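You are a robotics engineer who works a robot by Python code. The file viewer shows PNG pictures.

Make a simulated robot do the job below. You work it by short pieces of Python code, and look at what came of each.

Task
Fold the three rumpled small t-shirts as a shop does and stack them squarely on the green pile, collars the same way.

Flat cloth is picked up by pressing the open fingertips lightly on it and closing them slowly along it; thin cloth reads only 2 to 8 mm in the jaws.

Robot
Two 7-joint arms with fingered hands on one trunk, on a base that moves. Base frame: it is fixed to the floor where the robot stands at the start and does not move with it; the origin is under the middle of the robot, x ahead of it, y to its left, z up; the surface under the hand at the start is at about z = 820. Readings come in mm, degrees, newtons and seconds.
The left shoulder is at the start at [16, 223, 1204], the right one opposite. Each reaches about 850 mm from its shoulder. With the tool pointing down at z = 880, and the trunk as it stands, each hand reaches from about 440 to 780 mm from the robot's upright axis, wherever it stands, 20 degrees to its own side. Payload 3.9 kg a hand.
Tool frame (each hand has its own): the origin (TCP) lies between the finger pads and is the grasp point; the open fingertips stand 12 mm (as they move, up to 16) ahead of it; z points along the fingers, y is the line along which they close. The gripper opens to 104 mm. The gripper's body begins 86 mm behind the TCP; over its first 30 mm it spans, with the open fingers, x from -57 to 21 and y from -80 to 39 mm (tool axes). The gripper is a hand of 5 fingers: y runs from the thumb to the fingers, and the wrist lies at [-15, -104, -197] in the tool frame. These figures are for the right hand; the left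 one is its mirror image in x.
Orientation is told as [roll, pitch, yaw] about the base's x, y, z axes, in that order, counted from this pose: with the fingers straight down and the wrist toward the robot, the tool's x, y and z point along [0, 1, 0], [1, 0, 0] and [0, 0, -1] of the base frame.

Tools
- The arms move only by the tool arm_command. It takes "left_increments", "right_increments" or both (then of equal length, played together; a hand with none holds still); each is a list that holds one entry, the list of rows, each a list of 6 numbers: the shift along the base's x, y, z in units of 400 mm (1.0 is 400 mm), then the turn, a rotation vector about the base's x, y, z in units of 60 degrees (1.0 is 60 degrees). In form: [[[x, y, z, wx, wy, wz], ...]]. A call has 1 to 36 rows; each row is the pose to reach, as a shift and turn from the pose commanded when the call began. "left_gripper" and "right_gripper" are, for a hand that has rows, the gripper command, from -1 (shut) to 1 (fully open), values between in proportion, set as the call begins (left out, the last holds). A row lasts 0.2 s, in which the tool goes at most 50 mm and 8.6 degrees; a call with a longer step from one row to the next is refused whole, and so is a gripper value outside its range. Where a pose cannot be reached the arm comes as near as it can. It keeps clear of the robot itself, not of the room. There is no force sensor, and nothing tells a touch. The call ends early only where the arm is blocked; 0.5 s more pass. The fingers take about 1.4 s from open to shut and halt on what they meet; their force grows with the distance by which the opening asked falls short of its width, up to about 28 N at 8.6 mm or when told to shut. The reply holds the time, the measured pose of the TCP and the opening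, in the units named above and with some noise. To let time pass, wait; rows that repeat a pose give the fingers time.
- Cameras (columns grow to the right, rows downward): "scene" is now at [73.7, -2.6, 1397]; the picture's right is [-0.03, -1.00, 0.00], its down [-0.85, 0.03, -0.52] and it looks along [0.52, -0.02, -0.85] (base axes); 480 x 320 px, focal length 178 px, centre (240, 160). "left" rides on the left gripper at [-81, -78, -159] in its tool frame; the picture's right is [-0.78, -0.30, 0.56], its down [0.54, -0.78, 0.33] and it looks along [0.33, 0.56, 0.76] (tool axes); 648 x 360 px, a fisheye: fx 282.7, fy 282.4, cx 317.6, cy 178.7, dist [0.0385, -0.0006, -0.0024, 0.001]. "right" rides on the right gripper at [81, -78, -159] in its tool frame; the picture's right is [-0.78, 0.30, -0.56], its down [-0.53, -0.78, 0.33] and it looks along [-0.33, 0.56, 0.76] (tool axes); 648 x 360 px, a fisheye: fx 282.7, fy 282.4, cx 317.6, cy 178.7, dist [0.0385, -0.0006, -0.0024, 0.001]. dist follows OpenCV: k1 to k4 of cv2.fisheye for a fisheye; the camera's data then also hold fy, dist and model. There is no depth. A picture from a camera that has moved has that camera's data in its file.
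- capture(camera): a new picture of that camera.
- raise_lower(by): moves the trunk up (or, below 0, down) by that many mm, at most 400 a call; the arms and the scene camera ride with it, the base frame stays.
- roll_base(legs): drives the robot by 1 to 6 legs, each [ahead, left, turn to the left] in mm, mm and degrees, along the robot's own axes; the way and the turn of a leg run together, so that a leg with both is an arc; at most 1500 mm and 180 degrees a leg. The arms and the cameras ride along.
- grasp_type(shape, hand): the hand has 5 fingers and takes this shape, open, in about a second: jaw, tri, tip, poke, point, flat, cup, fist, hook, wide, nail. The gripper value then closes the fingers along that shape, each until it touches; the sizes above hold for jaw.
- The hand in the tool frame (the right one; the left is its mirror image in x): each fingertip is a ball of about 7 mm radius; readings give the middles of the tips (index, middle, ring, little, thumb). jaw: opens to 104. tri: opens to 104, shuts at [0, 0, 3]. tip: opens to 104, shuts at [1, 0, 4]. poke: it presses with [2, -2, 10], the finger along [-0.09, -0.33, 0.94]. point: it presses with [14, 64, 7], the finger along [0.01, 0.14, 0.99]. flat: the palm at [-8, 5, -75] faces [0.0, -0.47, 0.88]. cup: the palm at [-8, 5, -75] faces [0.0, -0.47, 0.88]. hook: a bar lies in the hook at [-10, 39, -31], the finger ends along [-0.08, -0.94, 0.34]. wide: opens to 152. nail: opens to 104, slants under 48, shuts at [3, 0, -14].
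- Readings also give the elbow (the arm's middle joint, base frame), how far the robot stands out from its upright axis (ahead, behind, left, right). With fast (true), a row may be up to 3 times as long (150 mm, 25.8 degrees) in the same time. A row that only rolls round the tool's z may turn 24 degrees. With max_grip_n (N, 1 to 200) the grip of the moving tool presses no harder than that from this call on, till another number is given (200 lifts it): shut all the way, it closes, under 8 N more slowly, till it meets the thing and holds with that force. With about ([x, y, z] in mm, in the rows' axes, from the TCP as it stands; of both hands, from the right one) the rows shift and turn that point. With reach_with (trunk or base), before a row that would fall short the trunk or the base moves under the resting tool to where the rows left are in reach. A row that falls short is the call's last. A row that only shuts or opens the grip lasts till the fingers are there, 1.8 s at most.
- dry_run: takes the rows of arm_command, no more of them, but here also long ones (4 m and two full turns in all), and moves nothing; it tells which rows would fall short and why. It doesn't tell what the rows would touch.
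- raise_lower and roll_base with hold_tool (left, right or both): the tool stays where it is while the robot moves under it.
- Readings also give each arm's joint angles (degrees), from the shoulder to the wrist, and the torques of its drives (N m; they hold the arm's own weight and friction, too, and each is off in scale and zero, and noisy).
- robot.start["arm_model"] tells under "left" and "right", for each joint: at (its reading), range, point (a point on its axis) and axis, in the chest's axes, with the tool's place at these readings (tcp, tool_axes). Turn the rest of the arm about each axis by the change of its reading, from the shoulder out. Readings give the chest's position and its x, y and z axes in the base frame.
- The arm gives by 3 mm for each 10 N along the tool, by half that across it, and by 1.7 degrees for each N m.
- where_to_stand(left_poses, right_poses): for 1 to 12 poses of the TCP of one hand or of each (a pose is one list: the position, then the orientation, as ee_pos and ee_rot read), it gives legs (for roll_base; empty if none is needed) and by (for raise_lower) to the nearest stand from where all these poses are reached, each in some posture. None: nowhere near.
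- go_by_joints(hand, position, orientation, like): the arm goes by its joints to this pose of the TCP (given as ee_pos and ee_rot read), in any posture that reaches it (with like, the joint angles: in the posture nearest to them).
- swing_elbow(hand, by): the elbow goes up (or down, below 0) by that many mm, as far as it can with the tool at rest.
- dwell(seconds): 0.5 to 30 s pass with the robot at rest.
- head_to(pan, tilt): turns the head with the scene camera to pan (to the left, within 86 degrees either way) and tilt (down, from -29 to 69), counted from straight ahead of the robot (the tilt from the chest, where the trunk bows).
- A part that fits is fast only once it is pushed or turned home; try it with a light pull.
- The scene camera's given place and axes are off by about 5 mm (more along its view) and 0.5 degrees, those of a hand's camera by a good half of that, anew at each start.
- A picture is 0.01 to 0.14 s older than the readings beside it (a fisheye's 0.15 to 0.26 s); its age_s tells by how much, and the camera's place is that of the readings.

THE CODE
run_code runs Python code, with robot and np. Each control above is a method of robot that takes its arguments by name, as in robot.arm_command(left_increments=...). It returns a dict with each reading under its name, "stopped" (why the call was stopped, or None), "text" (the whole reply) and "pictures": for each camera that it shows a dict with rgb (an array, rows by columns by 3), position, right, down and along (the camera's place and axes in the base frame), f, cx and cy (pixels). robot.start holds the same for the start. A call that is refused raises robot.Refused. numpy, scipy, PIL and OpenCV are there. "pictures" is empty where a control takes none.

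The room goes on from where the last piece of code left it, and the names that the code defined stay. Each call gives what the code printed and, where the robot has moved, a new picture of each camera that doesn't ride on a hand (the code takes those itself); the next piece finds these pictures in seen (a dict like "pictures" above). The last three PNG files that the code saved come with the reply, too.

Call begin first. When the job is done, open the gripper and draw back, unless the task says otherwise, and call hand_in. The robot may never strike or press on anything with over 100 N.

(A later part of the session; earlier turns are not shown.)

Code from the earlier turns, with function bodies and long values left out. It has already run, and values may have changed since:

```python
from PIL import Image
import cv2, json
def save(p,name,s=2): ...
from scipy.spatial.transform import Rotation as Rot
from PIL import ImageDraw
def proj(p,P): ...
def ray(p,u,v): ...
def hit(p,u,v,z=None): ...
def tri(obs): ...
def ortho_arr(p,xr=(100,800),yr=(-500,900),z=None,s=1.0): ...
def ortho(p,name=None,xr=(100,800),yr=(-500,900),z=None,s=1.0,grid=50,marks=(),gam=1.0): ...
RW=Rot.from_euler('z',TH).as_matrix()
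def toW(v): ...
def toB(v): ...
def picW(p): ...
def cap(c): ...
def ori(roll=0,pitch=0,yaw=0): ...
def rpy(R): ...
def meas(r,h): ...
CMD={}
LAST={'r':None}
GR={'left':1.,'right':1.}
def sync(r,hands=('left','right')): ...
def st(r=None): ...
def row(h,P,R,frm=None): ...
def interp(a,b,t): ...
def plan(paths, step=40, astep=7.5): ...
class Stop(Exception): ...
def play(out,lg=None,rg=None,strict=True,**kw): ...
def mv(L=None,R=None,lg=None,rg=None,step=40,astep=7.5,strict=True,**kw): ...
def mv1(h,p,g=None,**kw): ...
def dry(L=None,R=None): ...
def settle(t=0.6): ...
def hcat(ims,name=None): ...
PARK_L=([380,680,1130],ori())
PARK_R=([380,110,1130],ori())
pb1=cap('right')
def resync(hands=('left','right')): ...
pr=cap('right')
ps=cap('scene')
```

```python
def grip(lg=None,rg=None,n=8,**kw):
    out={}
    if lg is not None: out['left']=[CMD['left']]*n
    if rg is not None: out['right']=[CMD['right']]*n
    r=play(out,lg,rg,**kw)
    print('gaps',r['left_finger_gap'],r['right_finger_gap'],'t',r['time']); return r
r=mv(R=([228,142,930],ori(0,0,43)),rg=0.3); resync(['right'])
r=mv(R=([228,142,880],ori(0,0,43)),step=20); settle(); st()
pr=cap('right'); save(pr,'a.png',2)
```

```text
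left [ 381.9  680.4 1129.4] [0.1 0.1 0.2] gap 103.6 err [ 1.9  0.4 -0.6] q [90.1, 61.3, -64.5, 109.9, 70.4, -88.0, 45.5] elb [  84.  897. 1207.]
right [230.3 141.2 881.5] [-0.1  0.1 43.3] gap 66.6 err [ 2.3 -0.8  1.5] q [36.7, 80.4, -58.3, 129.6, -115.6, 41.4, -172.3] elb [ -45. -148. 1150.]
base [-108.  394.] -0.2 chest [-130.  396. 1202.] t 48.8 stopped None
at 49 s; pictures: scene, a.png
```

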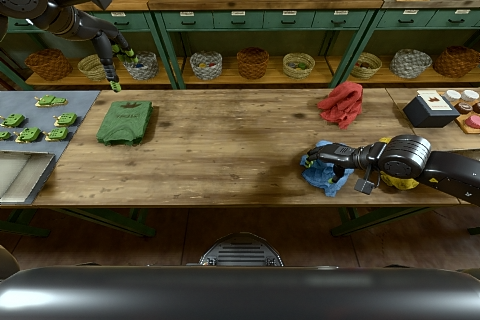

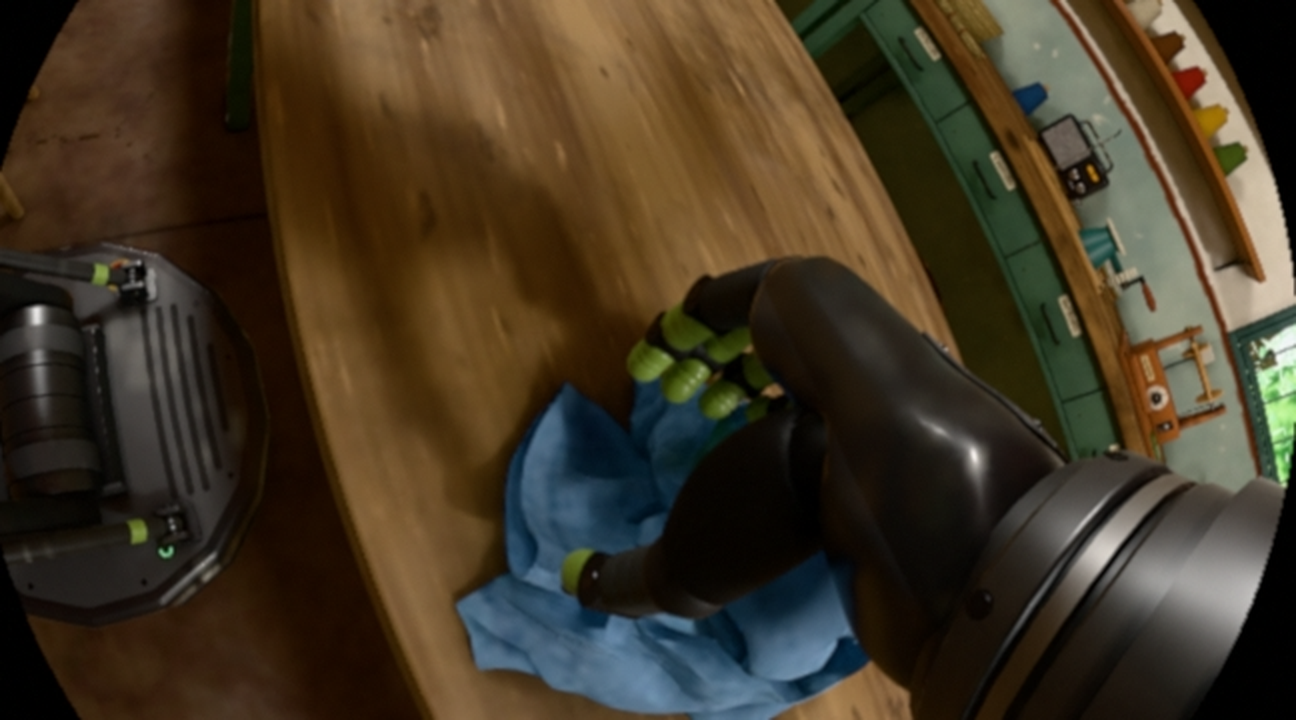

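```python
r=mv(R=([228,142,834],None),step=15); settle(); st()
r=grip(rg=-1); print(r['right_fingertips'])
pr=cap('right'); save(pr,'a.png',2)
r=mv(R=([240,150,930],None),step=25); st()
r=mv(R=([400,280,1250],ori(0,-40,40)),step=35); settle(1); st()
ps=cap('scene'); save(ps,'b.png',3)
```

```text
left [ 381.6  680.7 1129.3] [0.1 0.1 0.2] gap 103.6 err [ 1.6  0.7 -0.7] q [90.1, 61.3, -64.5, 109.9, 70.4, -88.0, 45.5] elb [  84.  897. 1207.]
right [231.3 143.7 835.1] [-0.3  0.1 43.3] gap 66.6 err [3.3 1.7 1.1] q [32.3, 76.7, -61.0, 124.9, -122.5, 37.1, -171.8] elb [ -38. -146. 1126.]
base [-108.  394.] -0.2 chest [-130.  396. 1202.] t 50.6 stopped None
gaps 103.6 16.3 t 52.7
[[6.1, 13.0, 4.2], [-10.5, 11.5, 4.3], [-27.1, 14.8, 0.2], [-42.5, 11.2, -12.0], [-0.1, -19.0, 2.9]]
left [ 381.9  680.5 1129.4] [0.1 0.1 0.2] gap 103.6 err [ 1.9  0.5 -0.6] q [90.2, 61.3, -64.5, 109.9, 70.4, -88.0, 45.5] elb [  84.  897. 1207.]
right [243.4 151.8 931.6] [-0.2  0.1 43.2] gap 0.0 err [3.4 1.8 1.6] q [46.9, 79.6, -57.8, 131.2, -108.2, 49.4, -172.0] elb [ -34. -149. 1158.]
base [-108.  394.] -0.2 chest [-130.  396. 1201.] t 54.4 stopped None
left [ 383.3  680.4 1128.6] [0.1 0.2 0.2] gap 103.6 err [ 3.3  0.4 -1.4] q [89.6, 61.4, -64.7, 110.0, 70.1, -87.5, 45.7] elb [  86.  897. 1208.]
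right [ 404.7  279.5 1249.4] [ -0.4 -39.4  40.3] gap 0.0 err [ 4.7 -0.5 -0.6] q [75.1, 49.9, -42.7, 114.7, -111.4, 53.4, -158.4] elb [ 120.  -70. 1157.]
base [-108.  394.] -0.2 chest [-130.  396. 1205.] t 58.8 stopped None
at 59 s; pictures: scene, a.png, b.png
```

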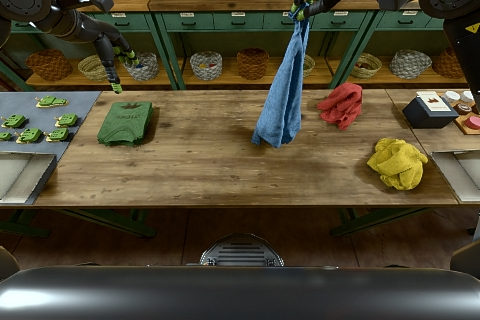

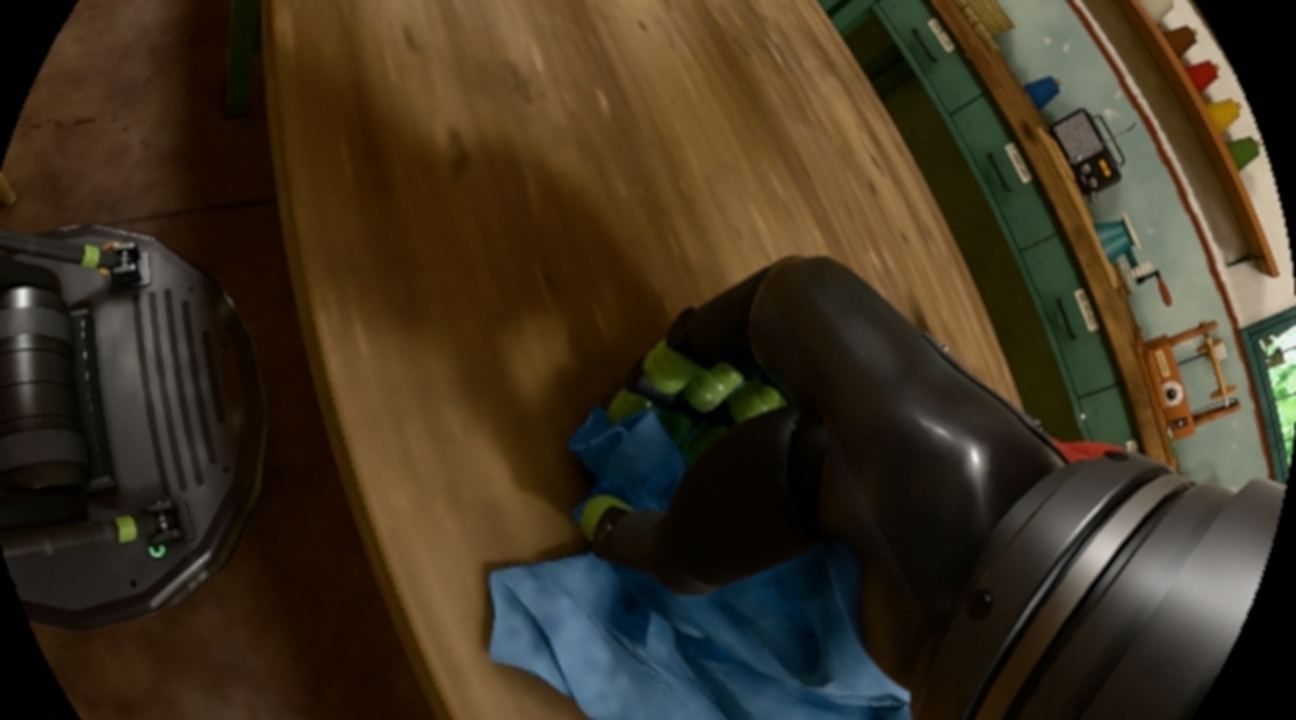

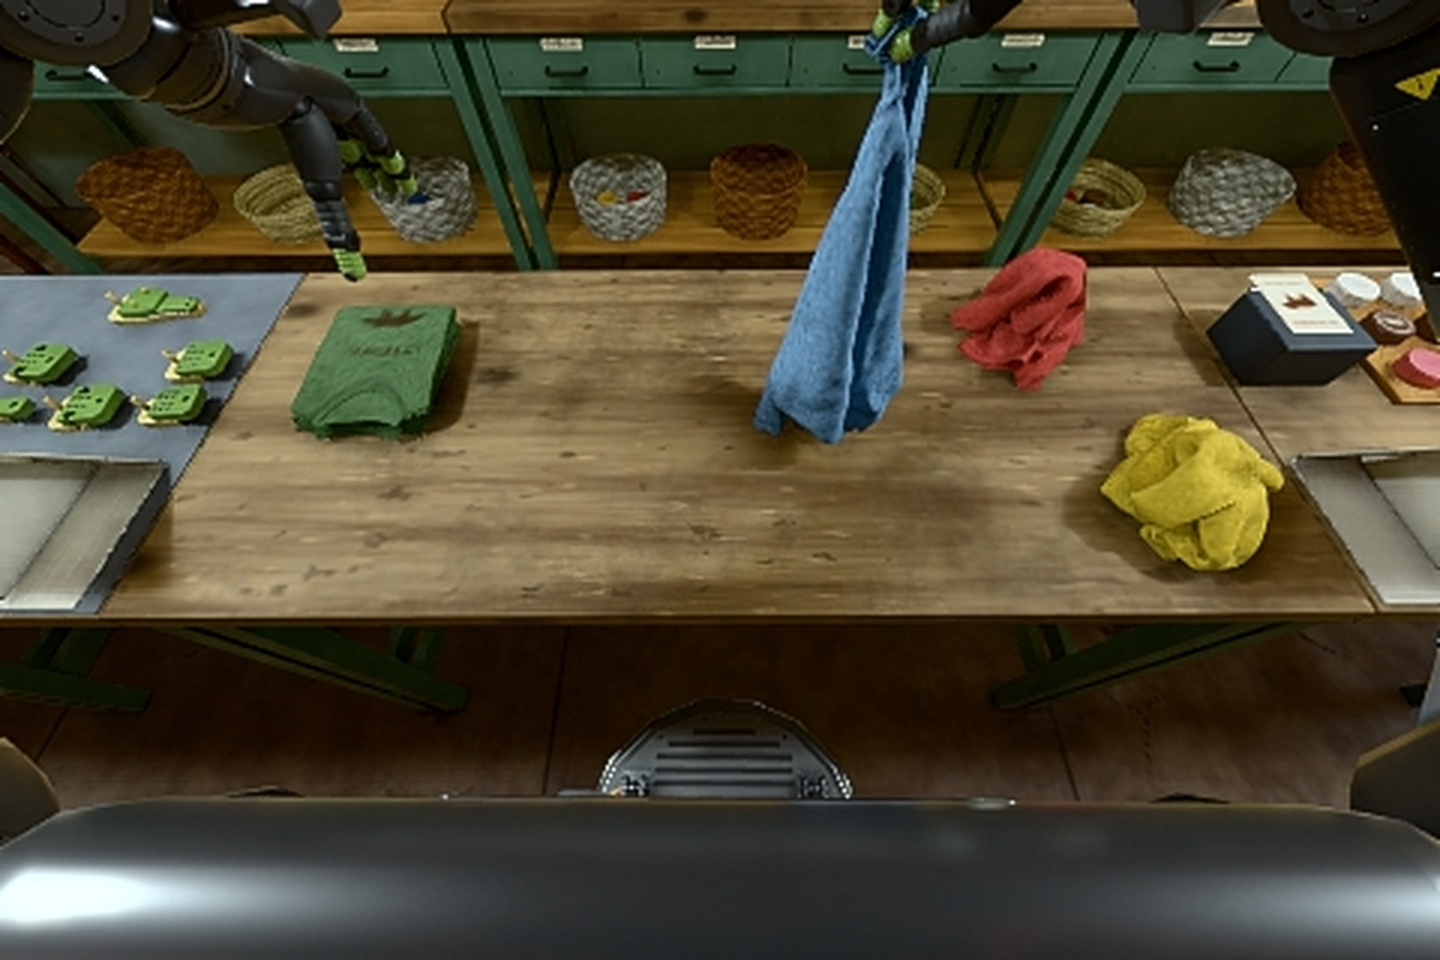

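```python
def grip(lg=None,rg=None,n=5,tmax=6,**kw):
    hs=[h for h,g in (('left',lg),('right',rg)) if g is not None]
    r=play({h:[CMD[h]]*n for h in hs},lg,rg,**kw); t0=r['time']
    while True:
        g0=[r[h+'_finger_gap'] for h in hs]; r=settle(0.5)
        if max(abs(r[h+'_finger_gap']-g) for h,g in zip(hs,g0))<0.8 or r['time']-t0>tmax: break
    print('gaps',r['left_finger_gap'],r['right_finger_gap'],'t',r['time']); return r
r=mv(R=([420,330,1350],ori(0,-60,40)),L=([330,690,1080],ori(0,-15,-50)),step=35); settle(1.5); st()
robot.head_to(pan=0,tilt=42)
ps=cap('scene'); save(ps,'b.png',3)
pl=cap('left'); save(pl,'a.png',2)
```

```text
left [ 330.   690.1 1080.3] [ -0.  -15.1 -49.7] gap 103.6 err [0.  0.1 0.3] q [69.9, 82.6, -59.3, 111.6, 112.0, -51.7, -26.8] elb [ -30.  943. 1193.]
right [ 421.1  329.6 1350.1] [ -0.6 -59.4  40.8] gap 0.0 err [ 1.1 -0.4  0.1] q [76.9, 39.2, -39.2, 111.8, -128.6, 44.1, -149.6] elb [ 160.  -28. 1153.]
base [-108.  394.] -0.2 chest [-132.  396. 1206.] t 63.6 stopped None
at 65 s; pictures: scene, b.png, a.png
```

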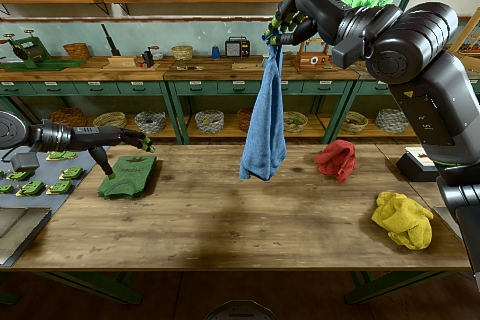

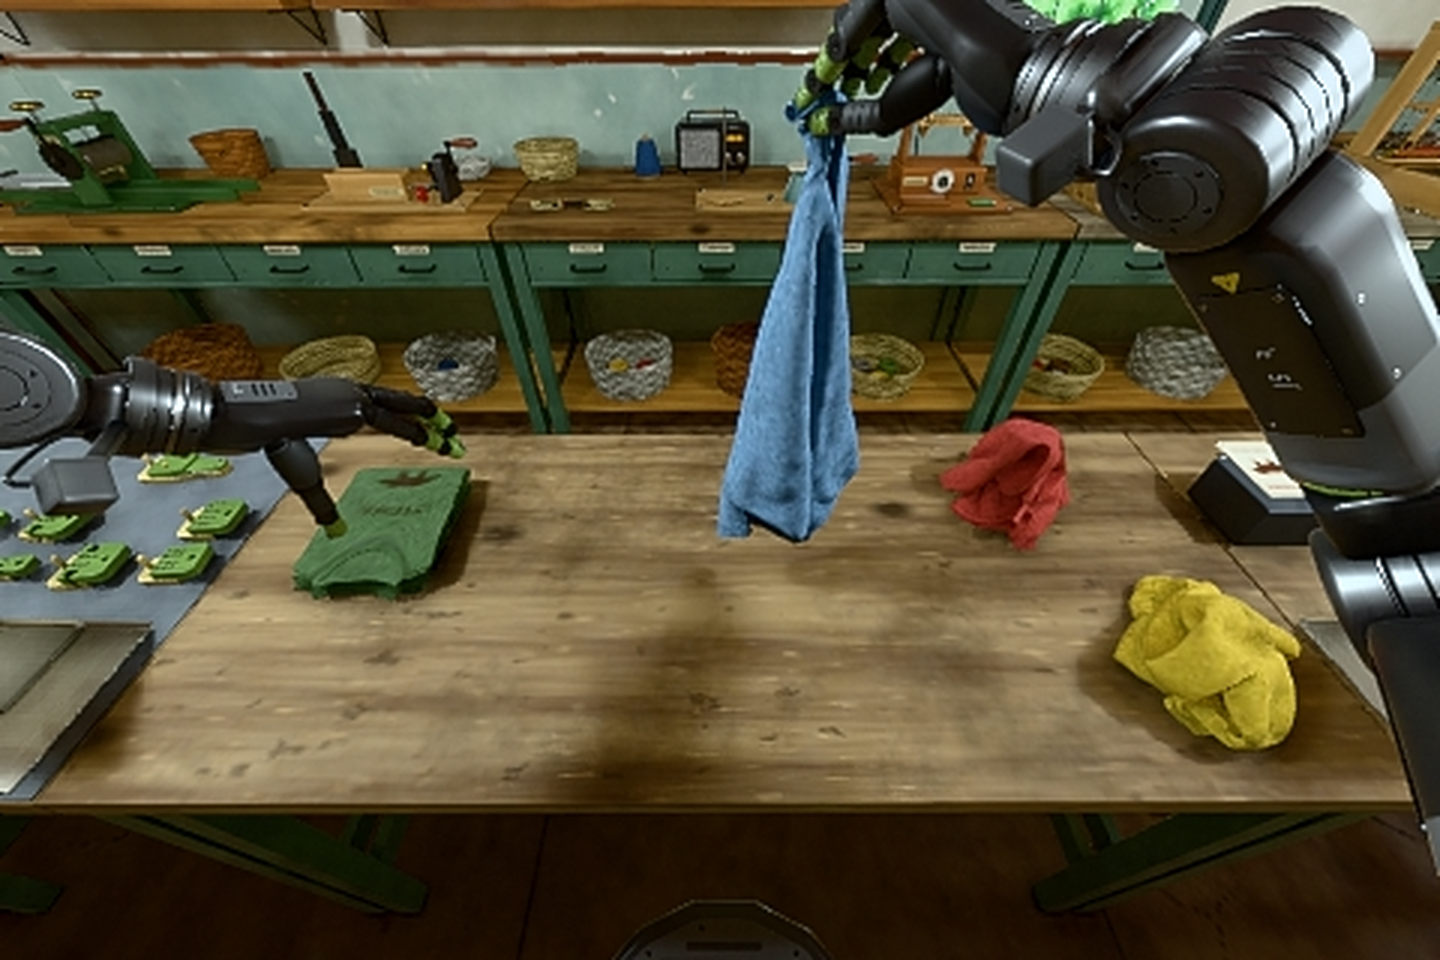

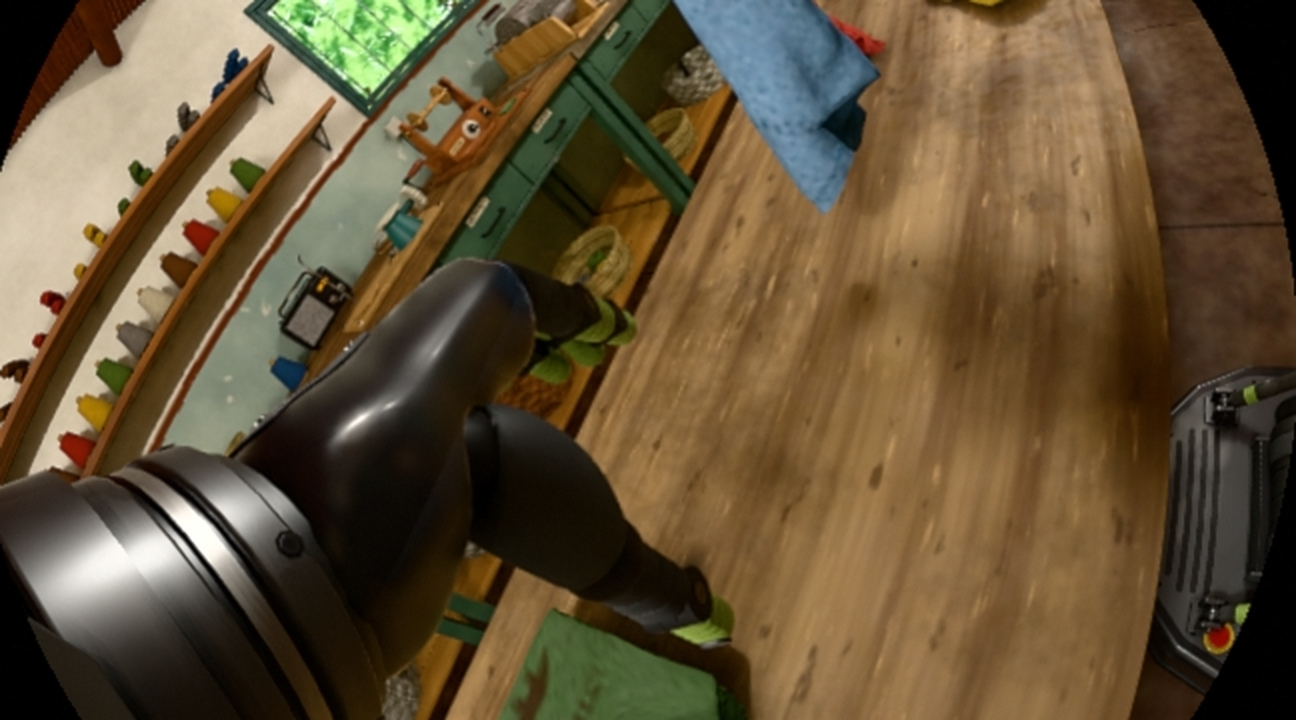

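```python
def vcam(p,target,fov=60,size=(700,900),up=(0,0,1)):
    o=np.asarray(p['position']); a=np.asarray(target,float)-o; a/=np.linalg.norm(a)
    rt=np.cross(a,up); rt/=np.linalg.norm(rt); dn=np.cross(a,rt)
    f=max(size)/2/np.tan(np.radians(fov/2)); U,V=np.meshgrid(np.arange(size[0]),np.arange(size[1]))
    D=a+((U-size[0]/2)/f)[...,None]*rt+((V-size[1]/2)/f)[...,None]*dn
    uv=proj(p,o+D*300).astype(np.float32)
    rgb=cv2.remap(p['rgb'],uv[...,0],uv[...,1],cv2.INTER_CUBIC,borderMode=cv2.BORDER_CONSTANT)
    return dict(rgb=rgb,position=o,right=rt,down=dn,along=a,f=f,cx=size[0]/2,cy=size[1]/2)
def show(vs,name,ticks=True):
    ims=[]
    for v in vs:
        im=Image.fromarray(v['rgb']); d=ImageDraw.Draw(im)
        if ticks:
            for u in range(0,im.width,100): d.line([(u,0),(u,8)],fill='cyan'); d.text((u+2,8),str(u),fill='cyan')
            for u in range(0,im.height,100): d.line([(0,u),(8,u)],fill='cyan'); d.text((8,u),str(u),fill='cyan')
        ims.append(im)
    hcat(ims,name)
print(tri([(ps,720/3,537/3),(pl,825/2,212/2)]))
print(tri([(ps,800/3,541/3),(pl,879/2,73/2)]))
r=mv(L=([400,680,1100],ori(0,-55,-60))); settle(); st()
pl=cap('left'); ps=cap('scene')
v1=vcam(pl,[420,330,1120],65); v2=vcam(ps,[420,330,1120],60); show([v1,v2],'a.png')
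```

```text
(array([423.8658233 , 393.78575603, 901.1644717 ]), [np.float64(0.42452771625862656), np.float64(0.42698872647405134)])
(array([357.18535616, 307.01335018, 971.44428079]), [np.float64(0.5335283724523252), np.float64(0.5324341359718996)])
left [ 398.7  681.  1100.8] [ -0.5 -55.2 -59.6] gap 103.6 err [-1.3  1.   0.8] q [39.9, 70.8, -37.0, 90.3, 165.0, -47.8, -87.4] elb [  -4.  923. 1117.]
right [ 421.4  329.6 1349.9] [ -0.7 -59.5  40.7] gap 0.0 err [ 1.4 -0.4 -0.1] q [77.5, 39.1, -39.1, 111.6, -128.3, 44.5, -149.7] elb [ 165.  -26. 1156.]
base [-108.  394.] -0.2 chest [-130.  397. 1200.] t 67.2 stopped None
at 67 s; pictures: scene, a.png
```

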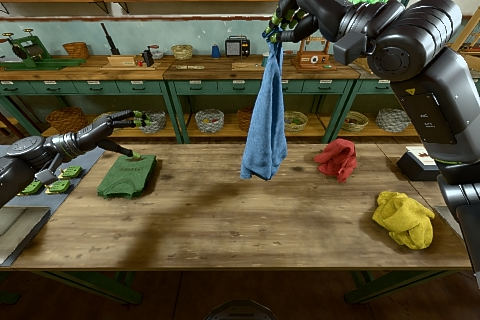

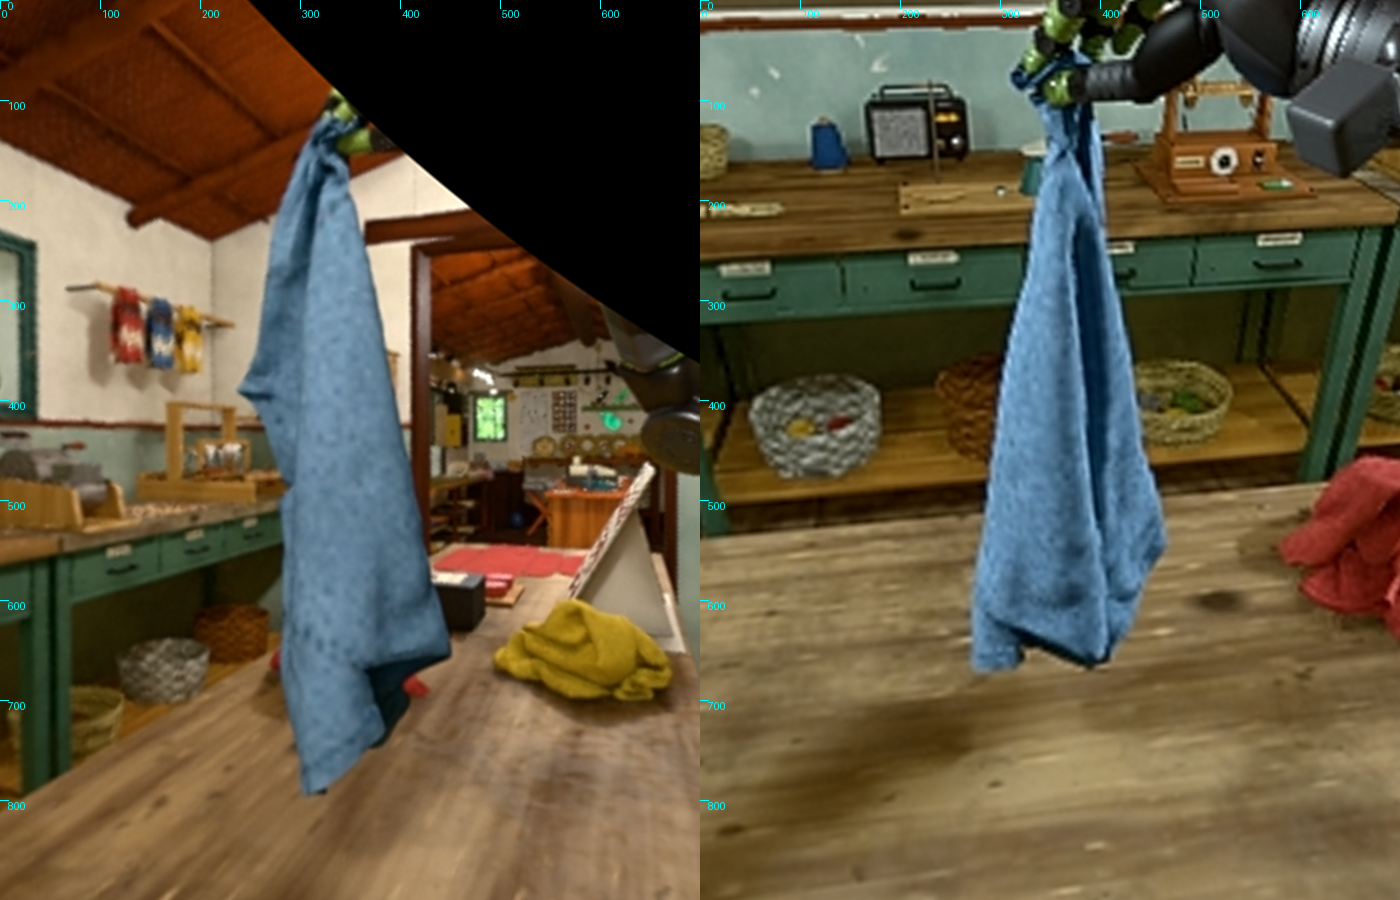

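```python
pr=cap('right'); save(pr,'b.png',2)
tg=([420,330,1400],ori(0,-60,-30)); print(dry(R=tg)['text'][:300])
tg2=([420,330,1400],ori(0,-60,100)); print(dry(R=tg2)['text'][:300])
r=mv(R=tg2); settle(2); st()
pl=cap('left'); ps=cap('scene')
v1=vcam(pl,[420,330,1170],65); v2=vcam(ps,[420,330,1170],60); show([v1,v2],'a.png')
```

```text
every row is in reach
right fingertips at the last pose, as now bent (base frame): [[405.0, 364.0, 1402.0], [398.0, 349.0, 1401.0], [385.0, 336.0, 1400.0], [369.0, 327.0, 1408.0], [395.0, 362.0, 1390.0]]
every row is in reach
right fingertips at the last pose, as now bent (base frame): [[389.0, 367.0, 1402.0], [404.0, 371.0, 1401.0], [423.0, 369.0, 1400.0], [440.0, 363.0, 1408.0], [397.0, 360.0, 1390.0]]
left [ 398.3  681.9 1101.4] [ -0.4 -55.1 -59.6] gap 103.6 err [-1.7  1.9  1.4] q [37.0, 69.4, -33.7, 89.9, 162.7, -48.3, -86.6] elb [   0.  920. 1115.]
right [ 423.5  331.1 1400.5] [ -0.5 -59.9 100.5] gap 0.0 err [3.5 1.1 0.5] q [120.8, 21.6, -122.5, 39.4, -140.8, -86.9, -81.6] elb [ 182.   62. 1355.]
base [-108.  394.] -0.2 chest [-130.  398. 1208.] t 72.7 stopped None
at 73 s; pictures: scene, b.png, a.png
```

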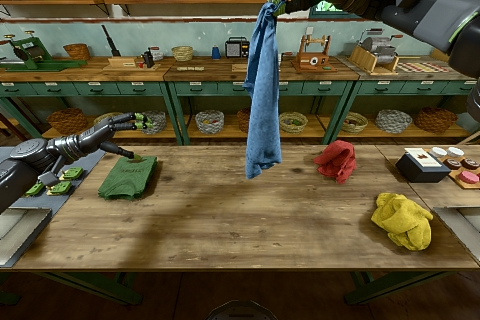

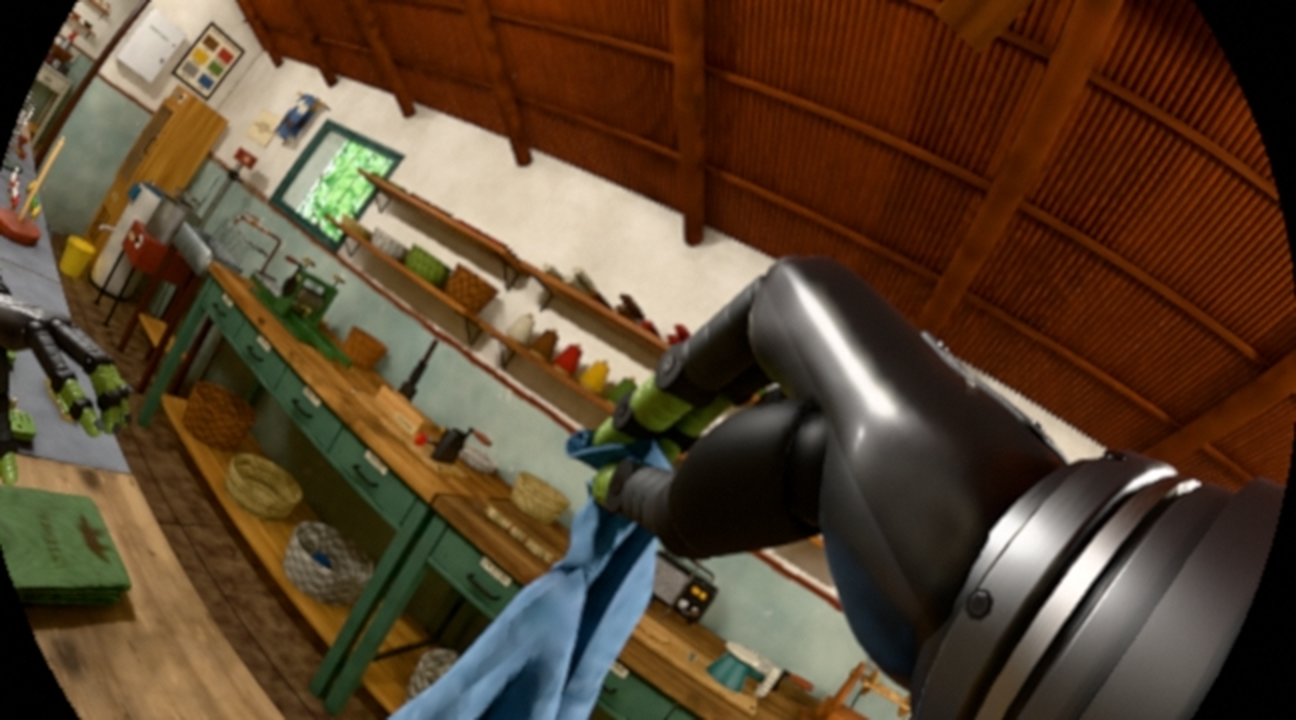

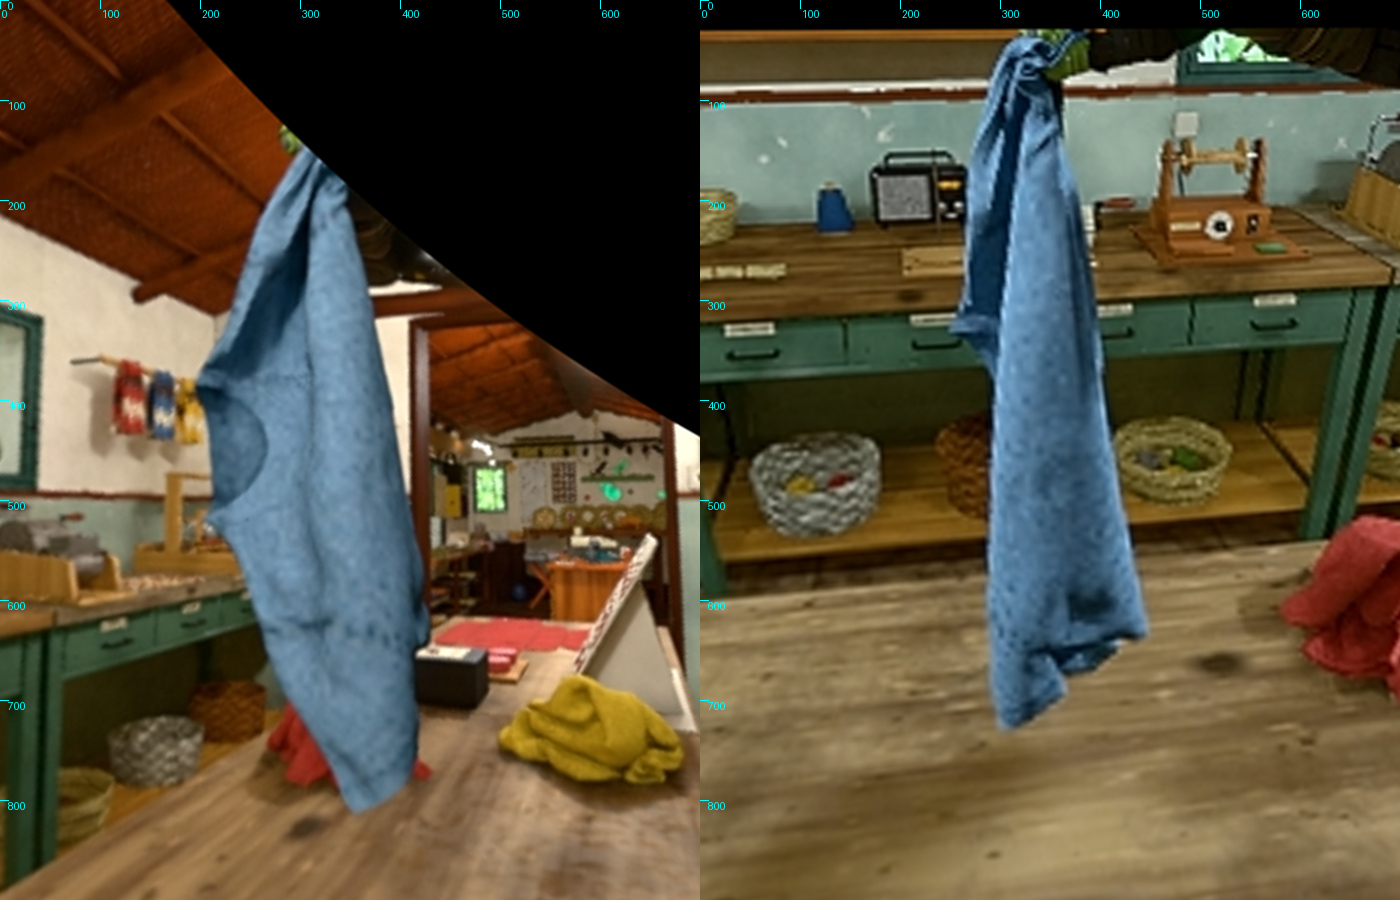

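```python
r=mv(L=([350,780,1130],ori(0,-10,0)))
r=robot.roll_base(legs=[[50,30,0]]); sync(r); st()
path=[([480,200,1310],ori(0,-60,85)),([480,400,1090],ori(0,-45,75)),([480,620,860],ori(0,-25,70))]
print(dry(R=path)['text'][:400])
```

```text
left [ 403.6  810.2 1127.6] [-0.1 -9.8  0.1] gap 103.6 err [0. 0. 0.] q [55.8, 79.6, -29.7, 117.3, 69.9, -76.0, 33.7] elb [  32.  965. 1176.]
right [ 477.   360.9 1401.1] [ -0.3 -59.8 100.3] gap 0.0 err [0. 0. 0.] q [121.3, 21.3, -122.4, 38.8, -140.7, -87.1, -80.9] elb [ 232.   94. 1351.]
base [-61. 425.] -0.6 chest [ -76.  427. 1201.] t 80.0 stopped None
every row is in reach
right fingertips at the last pose, as now bent (base frame): [[425.0, 662.0, 857.0], [441.0, 657.0, 856.0], [457.0, 647.0, 858.0], [470.0, 638.0, 871.0], [427.0, 647.0, 851.0]]
at 80 s; pictures: scene
```

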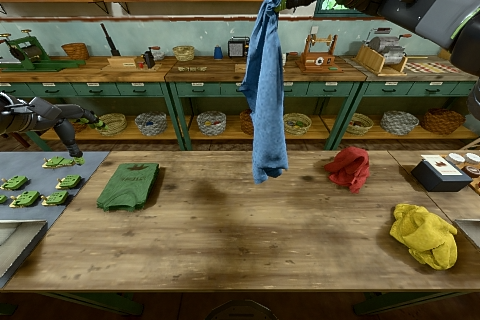

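```python
path=[([490,190,1320],ori(0,-60,95)),([490,400,1090],ori(0,-45,90)),([490,630,860],ori(0,-25,80))]
r=mv(R=path,step=30); settle(1); st()
robot.head_to(pan=0,tilt=57)
ps=cap('scene'); save(ps,'a.png',3)
```

```text
left [ 401.   809.8 1128.4] [-0.1 -9.9  0.1] gap 103.6 err [-2.6 -0.4  0.8] q [56.4, 79.3, -29.9, 117.3, 69.7, -76.5, 33.8] elb [  34.  966. 1172.]
right [488.1 628.6 858.4] [ -0.1 -24.9  80.2] gap 0.0 err [-1.9 -1.4 -1.6] q [82.8, -9.0, -128.2, 42.0, -159.9, -28.8, -103.3] elb [ 273.  267. 1142.]
base [-61. 425.] -0.6 chest [ -78.  429. 1200.] t 91.5 stopped None
at 93 s; pictures: scene, a.png
```

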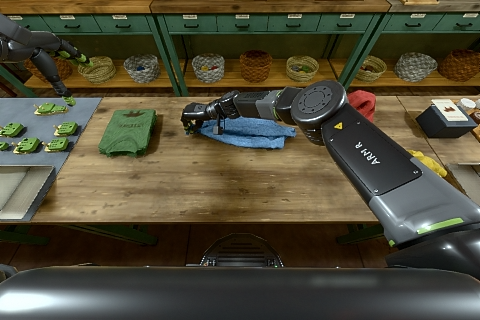

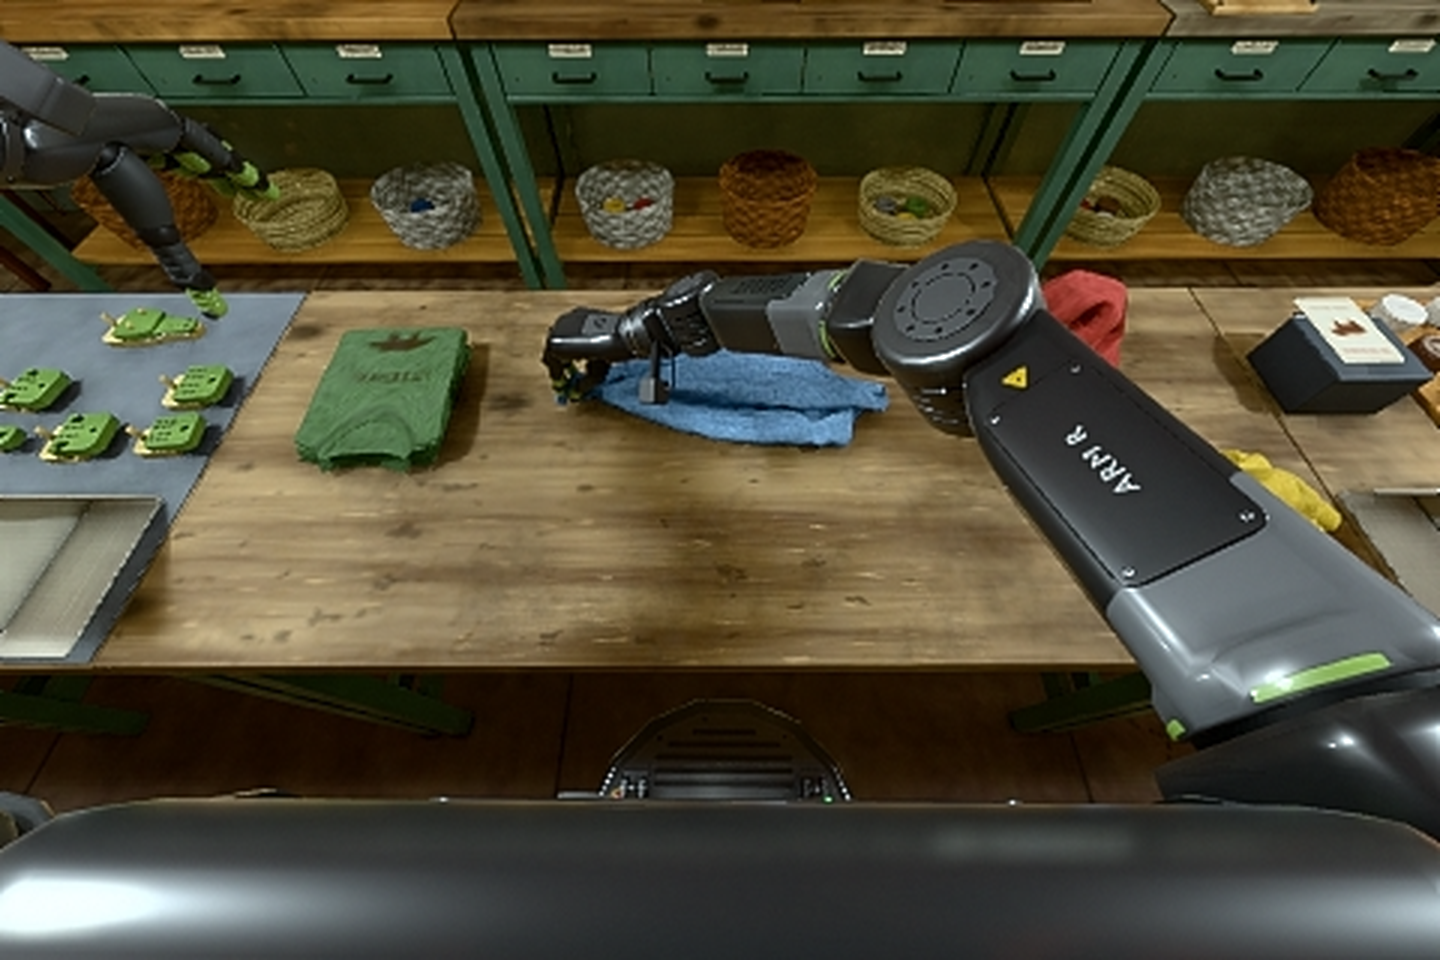

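```python
r=mv(R=([490,640,845],ori(0,-15,80)),step=20)
r=grip(rg=0.2)
r=mv(R=[([490,650,950],ori(0,-15,80)),([400,150,1100],ori(0,0,20))]); 
r=mv(L=([430,520,1060],ori(0,15,0))); settle(); st()
pl=cap('left'); ps=cap('scene')
XR=(150,750); YR=(100,780)
hcat([ortho(p,None,xr=XR,yr=YR,z=830,s=1.3) for p in (pl,ps)],'a.png')
```

```text
gaps 103.6 64.1 t 95.9
left [ 429.4  522.2 1060.8] [ 0.  14.8  0.1] gap 103.6 err [-0.6  2.2  0.8] q [83.6, 29.8, -65.7, 100.2, 65.7, -102.1, 62.7] elb [ 257.  794. 1172.]
right [ 446.1  418.5 1016.6] [ 2.1 -9.  52.2] gap 61.1 err [ 46.1 268.5 -83.4] q [130.1, 14.2, -146.6, 101.2, -164.8, -3.6, -64.2] elb [ 218.  129. 1389.]
base [-61. 425.] -0.6 chest [ -77.  425. 1202.] t 101.6 stopped None
at 102 s; pictures: scene, a.png
```

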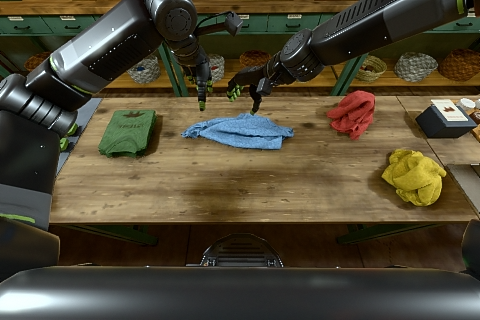

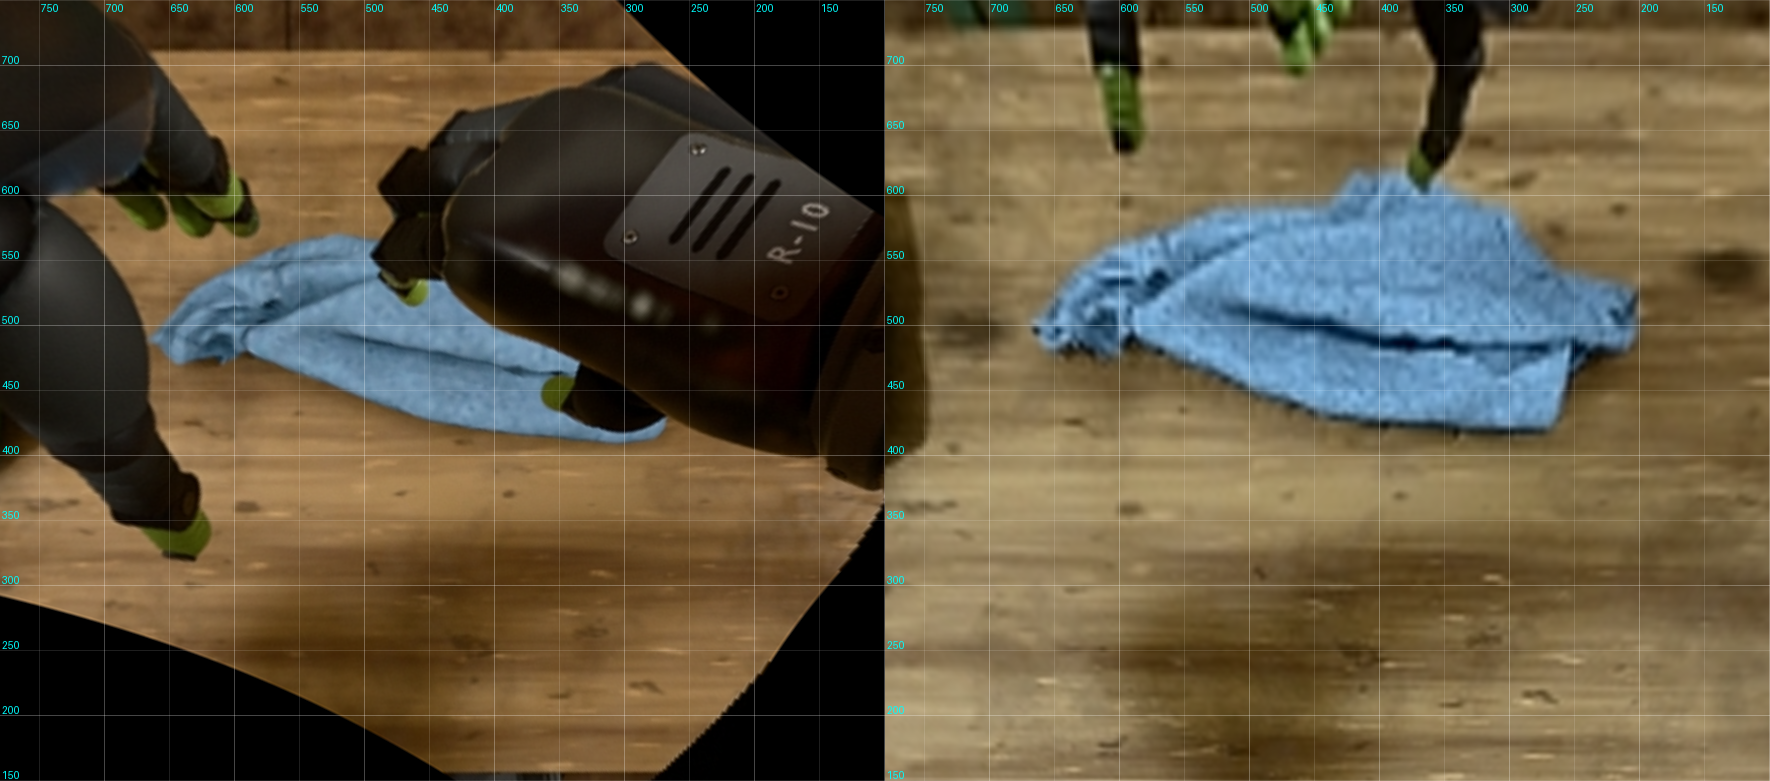

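```python
def play(out,lg=None,rg=None,strict=True,tol=14,**kw):
    n=len(next(iter(out.values()))); i=0
    while i<n:
        j=min(n,i+36)
        for k in range(i,j):
            if any(Rot.from_matrix(out[h][k][1]@CMD[h][1].T).magnitude()>np.radians(165) for h in out): j=k; break
        a={}
        for h in out: a[h+'_increments']=[[row(h,*x) for x in out[h][i:j]]]
        if i==0:
            if lg is not None: a['left_gripper']=lg; GR['left']=lg
            if rg is not None: a['right_gripper']=rg; GR['right']=rg
        r=robot.arm_command(**a,**kw); LAST['r']=r
        bad=r['stopped']
        for h in out:
            P,R=meas(r,h); e=np.linalg.norm(P-out[h][j-1][0]); ea=np.degrees(Rot.from_matrix(R@out[h][j-1][1].T).magnitude())
            if e>tol or ea>6: bad=(bad or '')+f' {h} off by {e:.0f} mm {ea:.0f} deg'
        extra=[l for l in r['text'].split('\n') if l.split(':')[0] not in KNOWN]
        if extra: print('NOTE',extra)
        if bad:
            sync(r,list(out)); print('STOPPED:',bad)
            if strict: st(r); raise Stop(bad)
            return r
        for h in out: CMD[h]=out[h][j-1]
        i=j
    return r
KNOWN=set(l.split(':')[0] for l in robot.start['text'].split('\n'))
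QL0=[80.7,41.0,-50.5,100.1,57.1,-98.8,44.2]; QR0=[75.8,51.4,-40.8,119.7,-114.8,107.1,-129.1]
def gbj(h,P,R,like=None):
    r=robot.go_by_joints(hand=h,position=list(toB(P)),orientation=list(rpy(RW@R)),like=like or (QL0 if h=='left' else QR0)); sync(r,[h]); return r
resync()
r=mv(L=([400,760,1120],ori()))
r=gbj('right',[400,150,1130],ori(0,-10,10)); st()
```

```text
NOTE ["left joints allow a turn about the tool's z of: [180.0, -150.0]"]
left [ 401.2  758.2 1119.1] [0.2 0.2 0.1] gap 103.6 err [ 1.2 -1.8 -0.9] q [79.5, 70.8, -53.7, 114.6, 72.2, -86.8, 39.7] elb [  87.  951. 1193.]
right [ 397.9  149.4 1129.2] [ -0.1 -10.   10.1] gap 61.1 err [0. 0. 0.] q [67.8, 65.9, -40.5, 123.1, -113.6, 82.4, -141.6] elb [  99.  -92. 1161.]
base [-61. 425.] -0.6 chest [ -79.  425. 1204.] t 107.9 stopped None
at 108 s; pictures: scene
```

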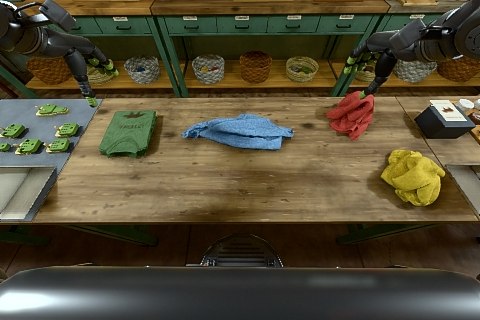

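```python
KNOWN|={"left joints allow a turn about the tool's z of","right joints allow a turn about the tool's z of"}
PARK_L=([400,760,1120],ori()); PARK_R=([400,110,1120],ori(0,-5,5))
def lookL(x,y,z=1060,back=True):
    mv(L=([x,y+85,z],ori(0,15,0))); settle(); p=cap('left')
    if back: mv(L=PARK_L)
    return p
def lookR(x,y,z=1060,back=True):
    mv(R=([x,y-85,z],ori(0,15,0))); settle(); p=cap('right')
    if back: mv(R=PARK_R)
    return p
pl=lookL(480,520,1020); pr=lookR(480,330,1020)
XR=(350,680); YR=(170,700)
def vcat(ims,name=None):
    W=max(i.width for i in ims); H=sum(i.height for i in ims); o=Image.new('RGB',(W,H)); y=0
    for i in ims: o.paste(i,(0,y)); y+=i.height
    if name: o.save(name)
    return o
vcat([ortho(p,None,xr=XR,yr=YR,z=832,s=2.2) for p in (pl,pr)],'a.png')
```

```text
at 116 s; pictures: scene, a.png
```

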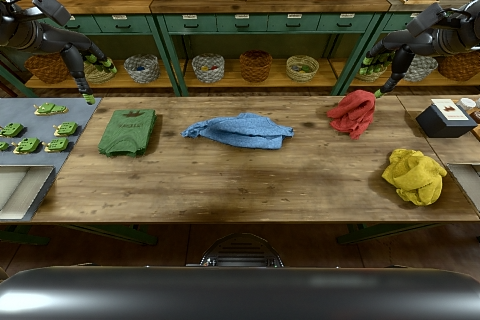

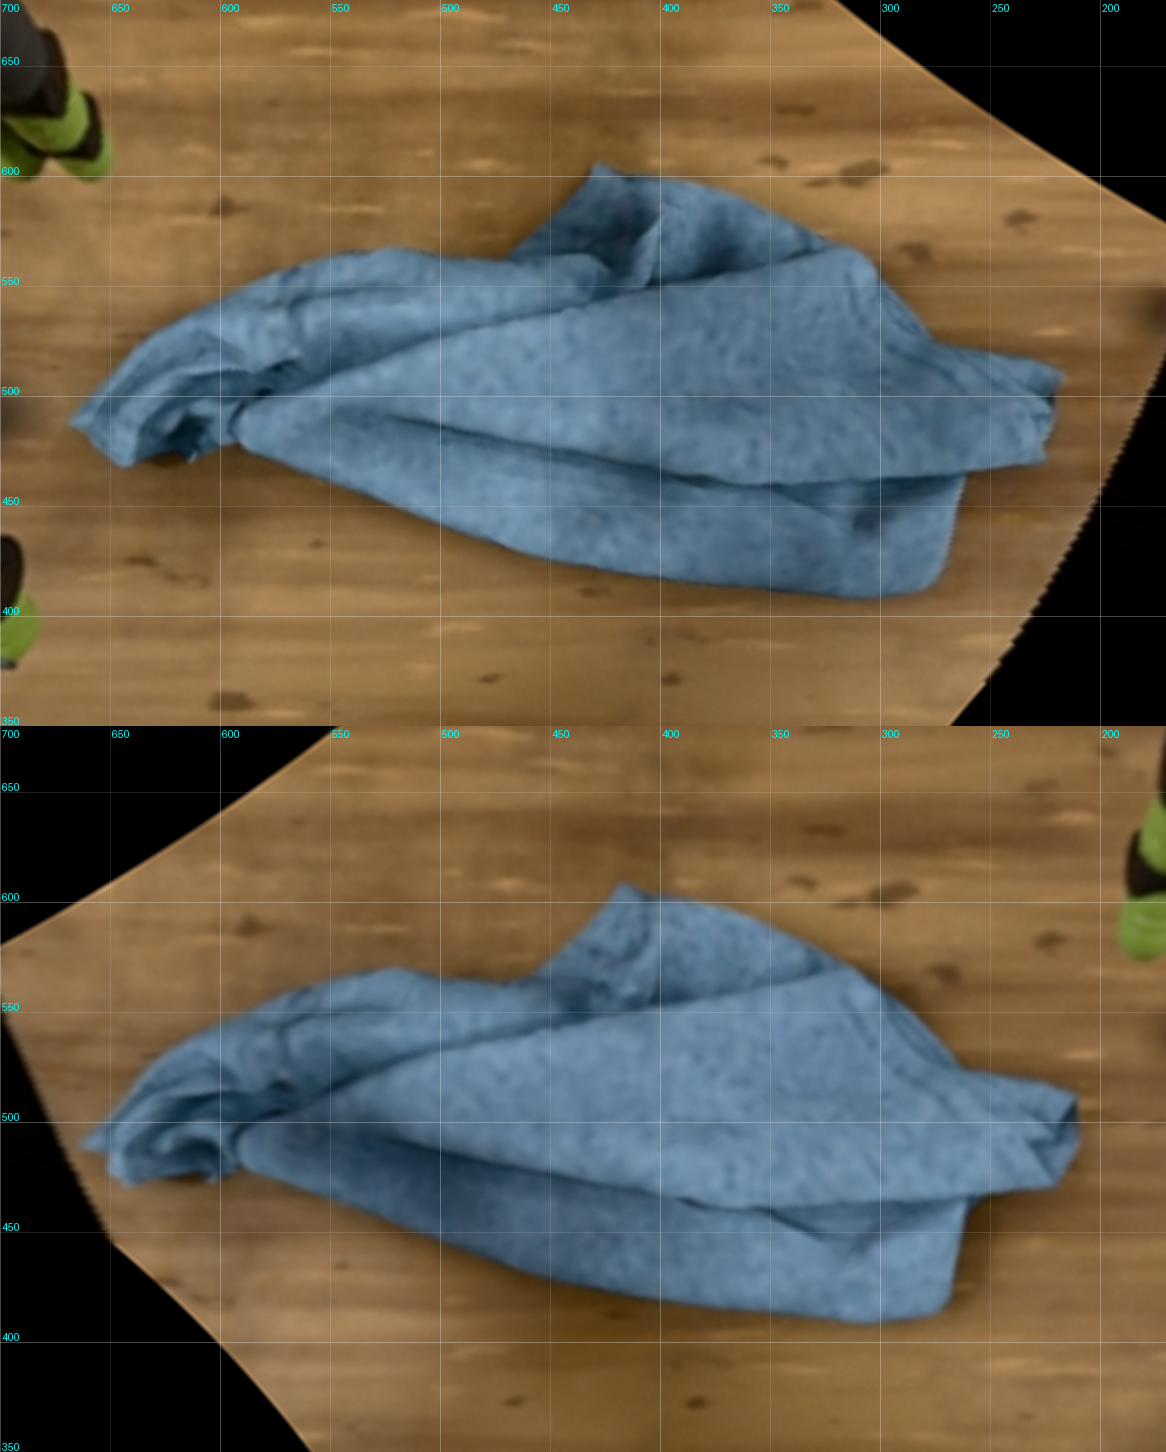

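```python
r=gbj('right',[420,170,1100],ori(0,0,20),like=QL0); st()
L1=([550,540,900],ori(0,0,-75)); R1=([580,360,900],ori(0,0,75))
print(dry(L=[L1,([550,540,830],ori(0,0,-75)),([450,560,1300],ori(0,-30,-60))],R=[R1,([580,360,830],ori(0,0,75)),([450,320,1300],ori(0,-30,60))])['text'])
```

```text
left [ 403.9  759.2 1121.8] [ 0.1  0.3 -0. ] gap 103.6 err [ 3.9 -0.8  1.8] q [80.8, 70.8, -54.9, 114.2, 72.7, -86.7, 39.4] elb [  85.  950. 1193.]
right [ 420.3  169.4 1100.8] [ 0.1  0.  20. ] gap 61.1 err [0. 0. 0.] q [75.0, 59.4, -51.4, 111.4, 74.1, -82.6, 26.1] elb [ 135.  -75. 1164.]
base [-61. 425.] -0.6 chest [ -79.  426. 1204.] t 122.2 stopped None
right hand would fall short: row 2 (row 2: the arm is stretched; short by 12.0 mm and 0.0 degrees; another posture of the arm reaches the last pose; with reach_with the robot looks for a place from which the rows are in reach)
left fingertips at the last pose, as now bent (base frame): [[430.0, 545.0, 1326.0], [445.0, 553.0, 1326.0], [458.0, 564.0, 1330.0], [464.0, 582.0, 1345.0], [377.0, 632.0, 1268.0]]
right fingertips at the last pose, as now bent (base frame): [[433.0, 388.0, 1315.0], [449.0, 382.0, 1315.0], [463.0, 373.0, 1319.0], [475.0, 362.0, 1330.0], [410.0, 325.0, 1277.0]]
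at 122 s; pictures: scene
```

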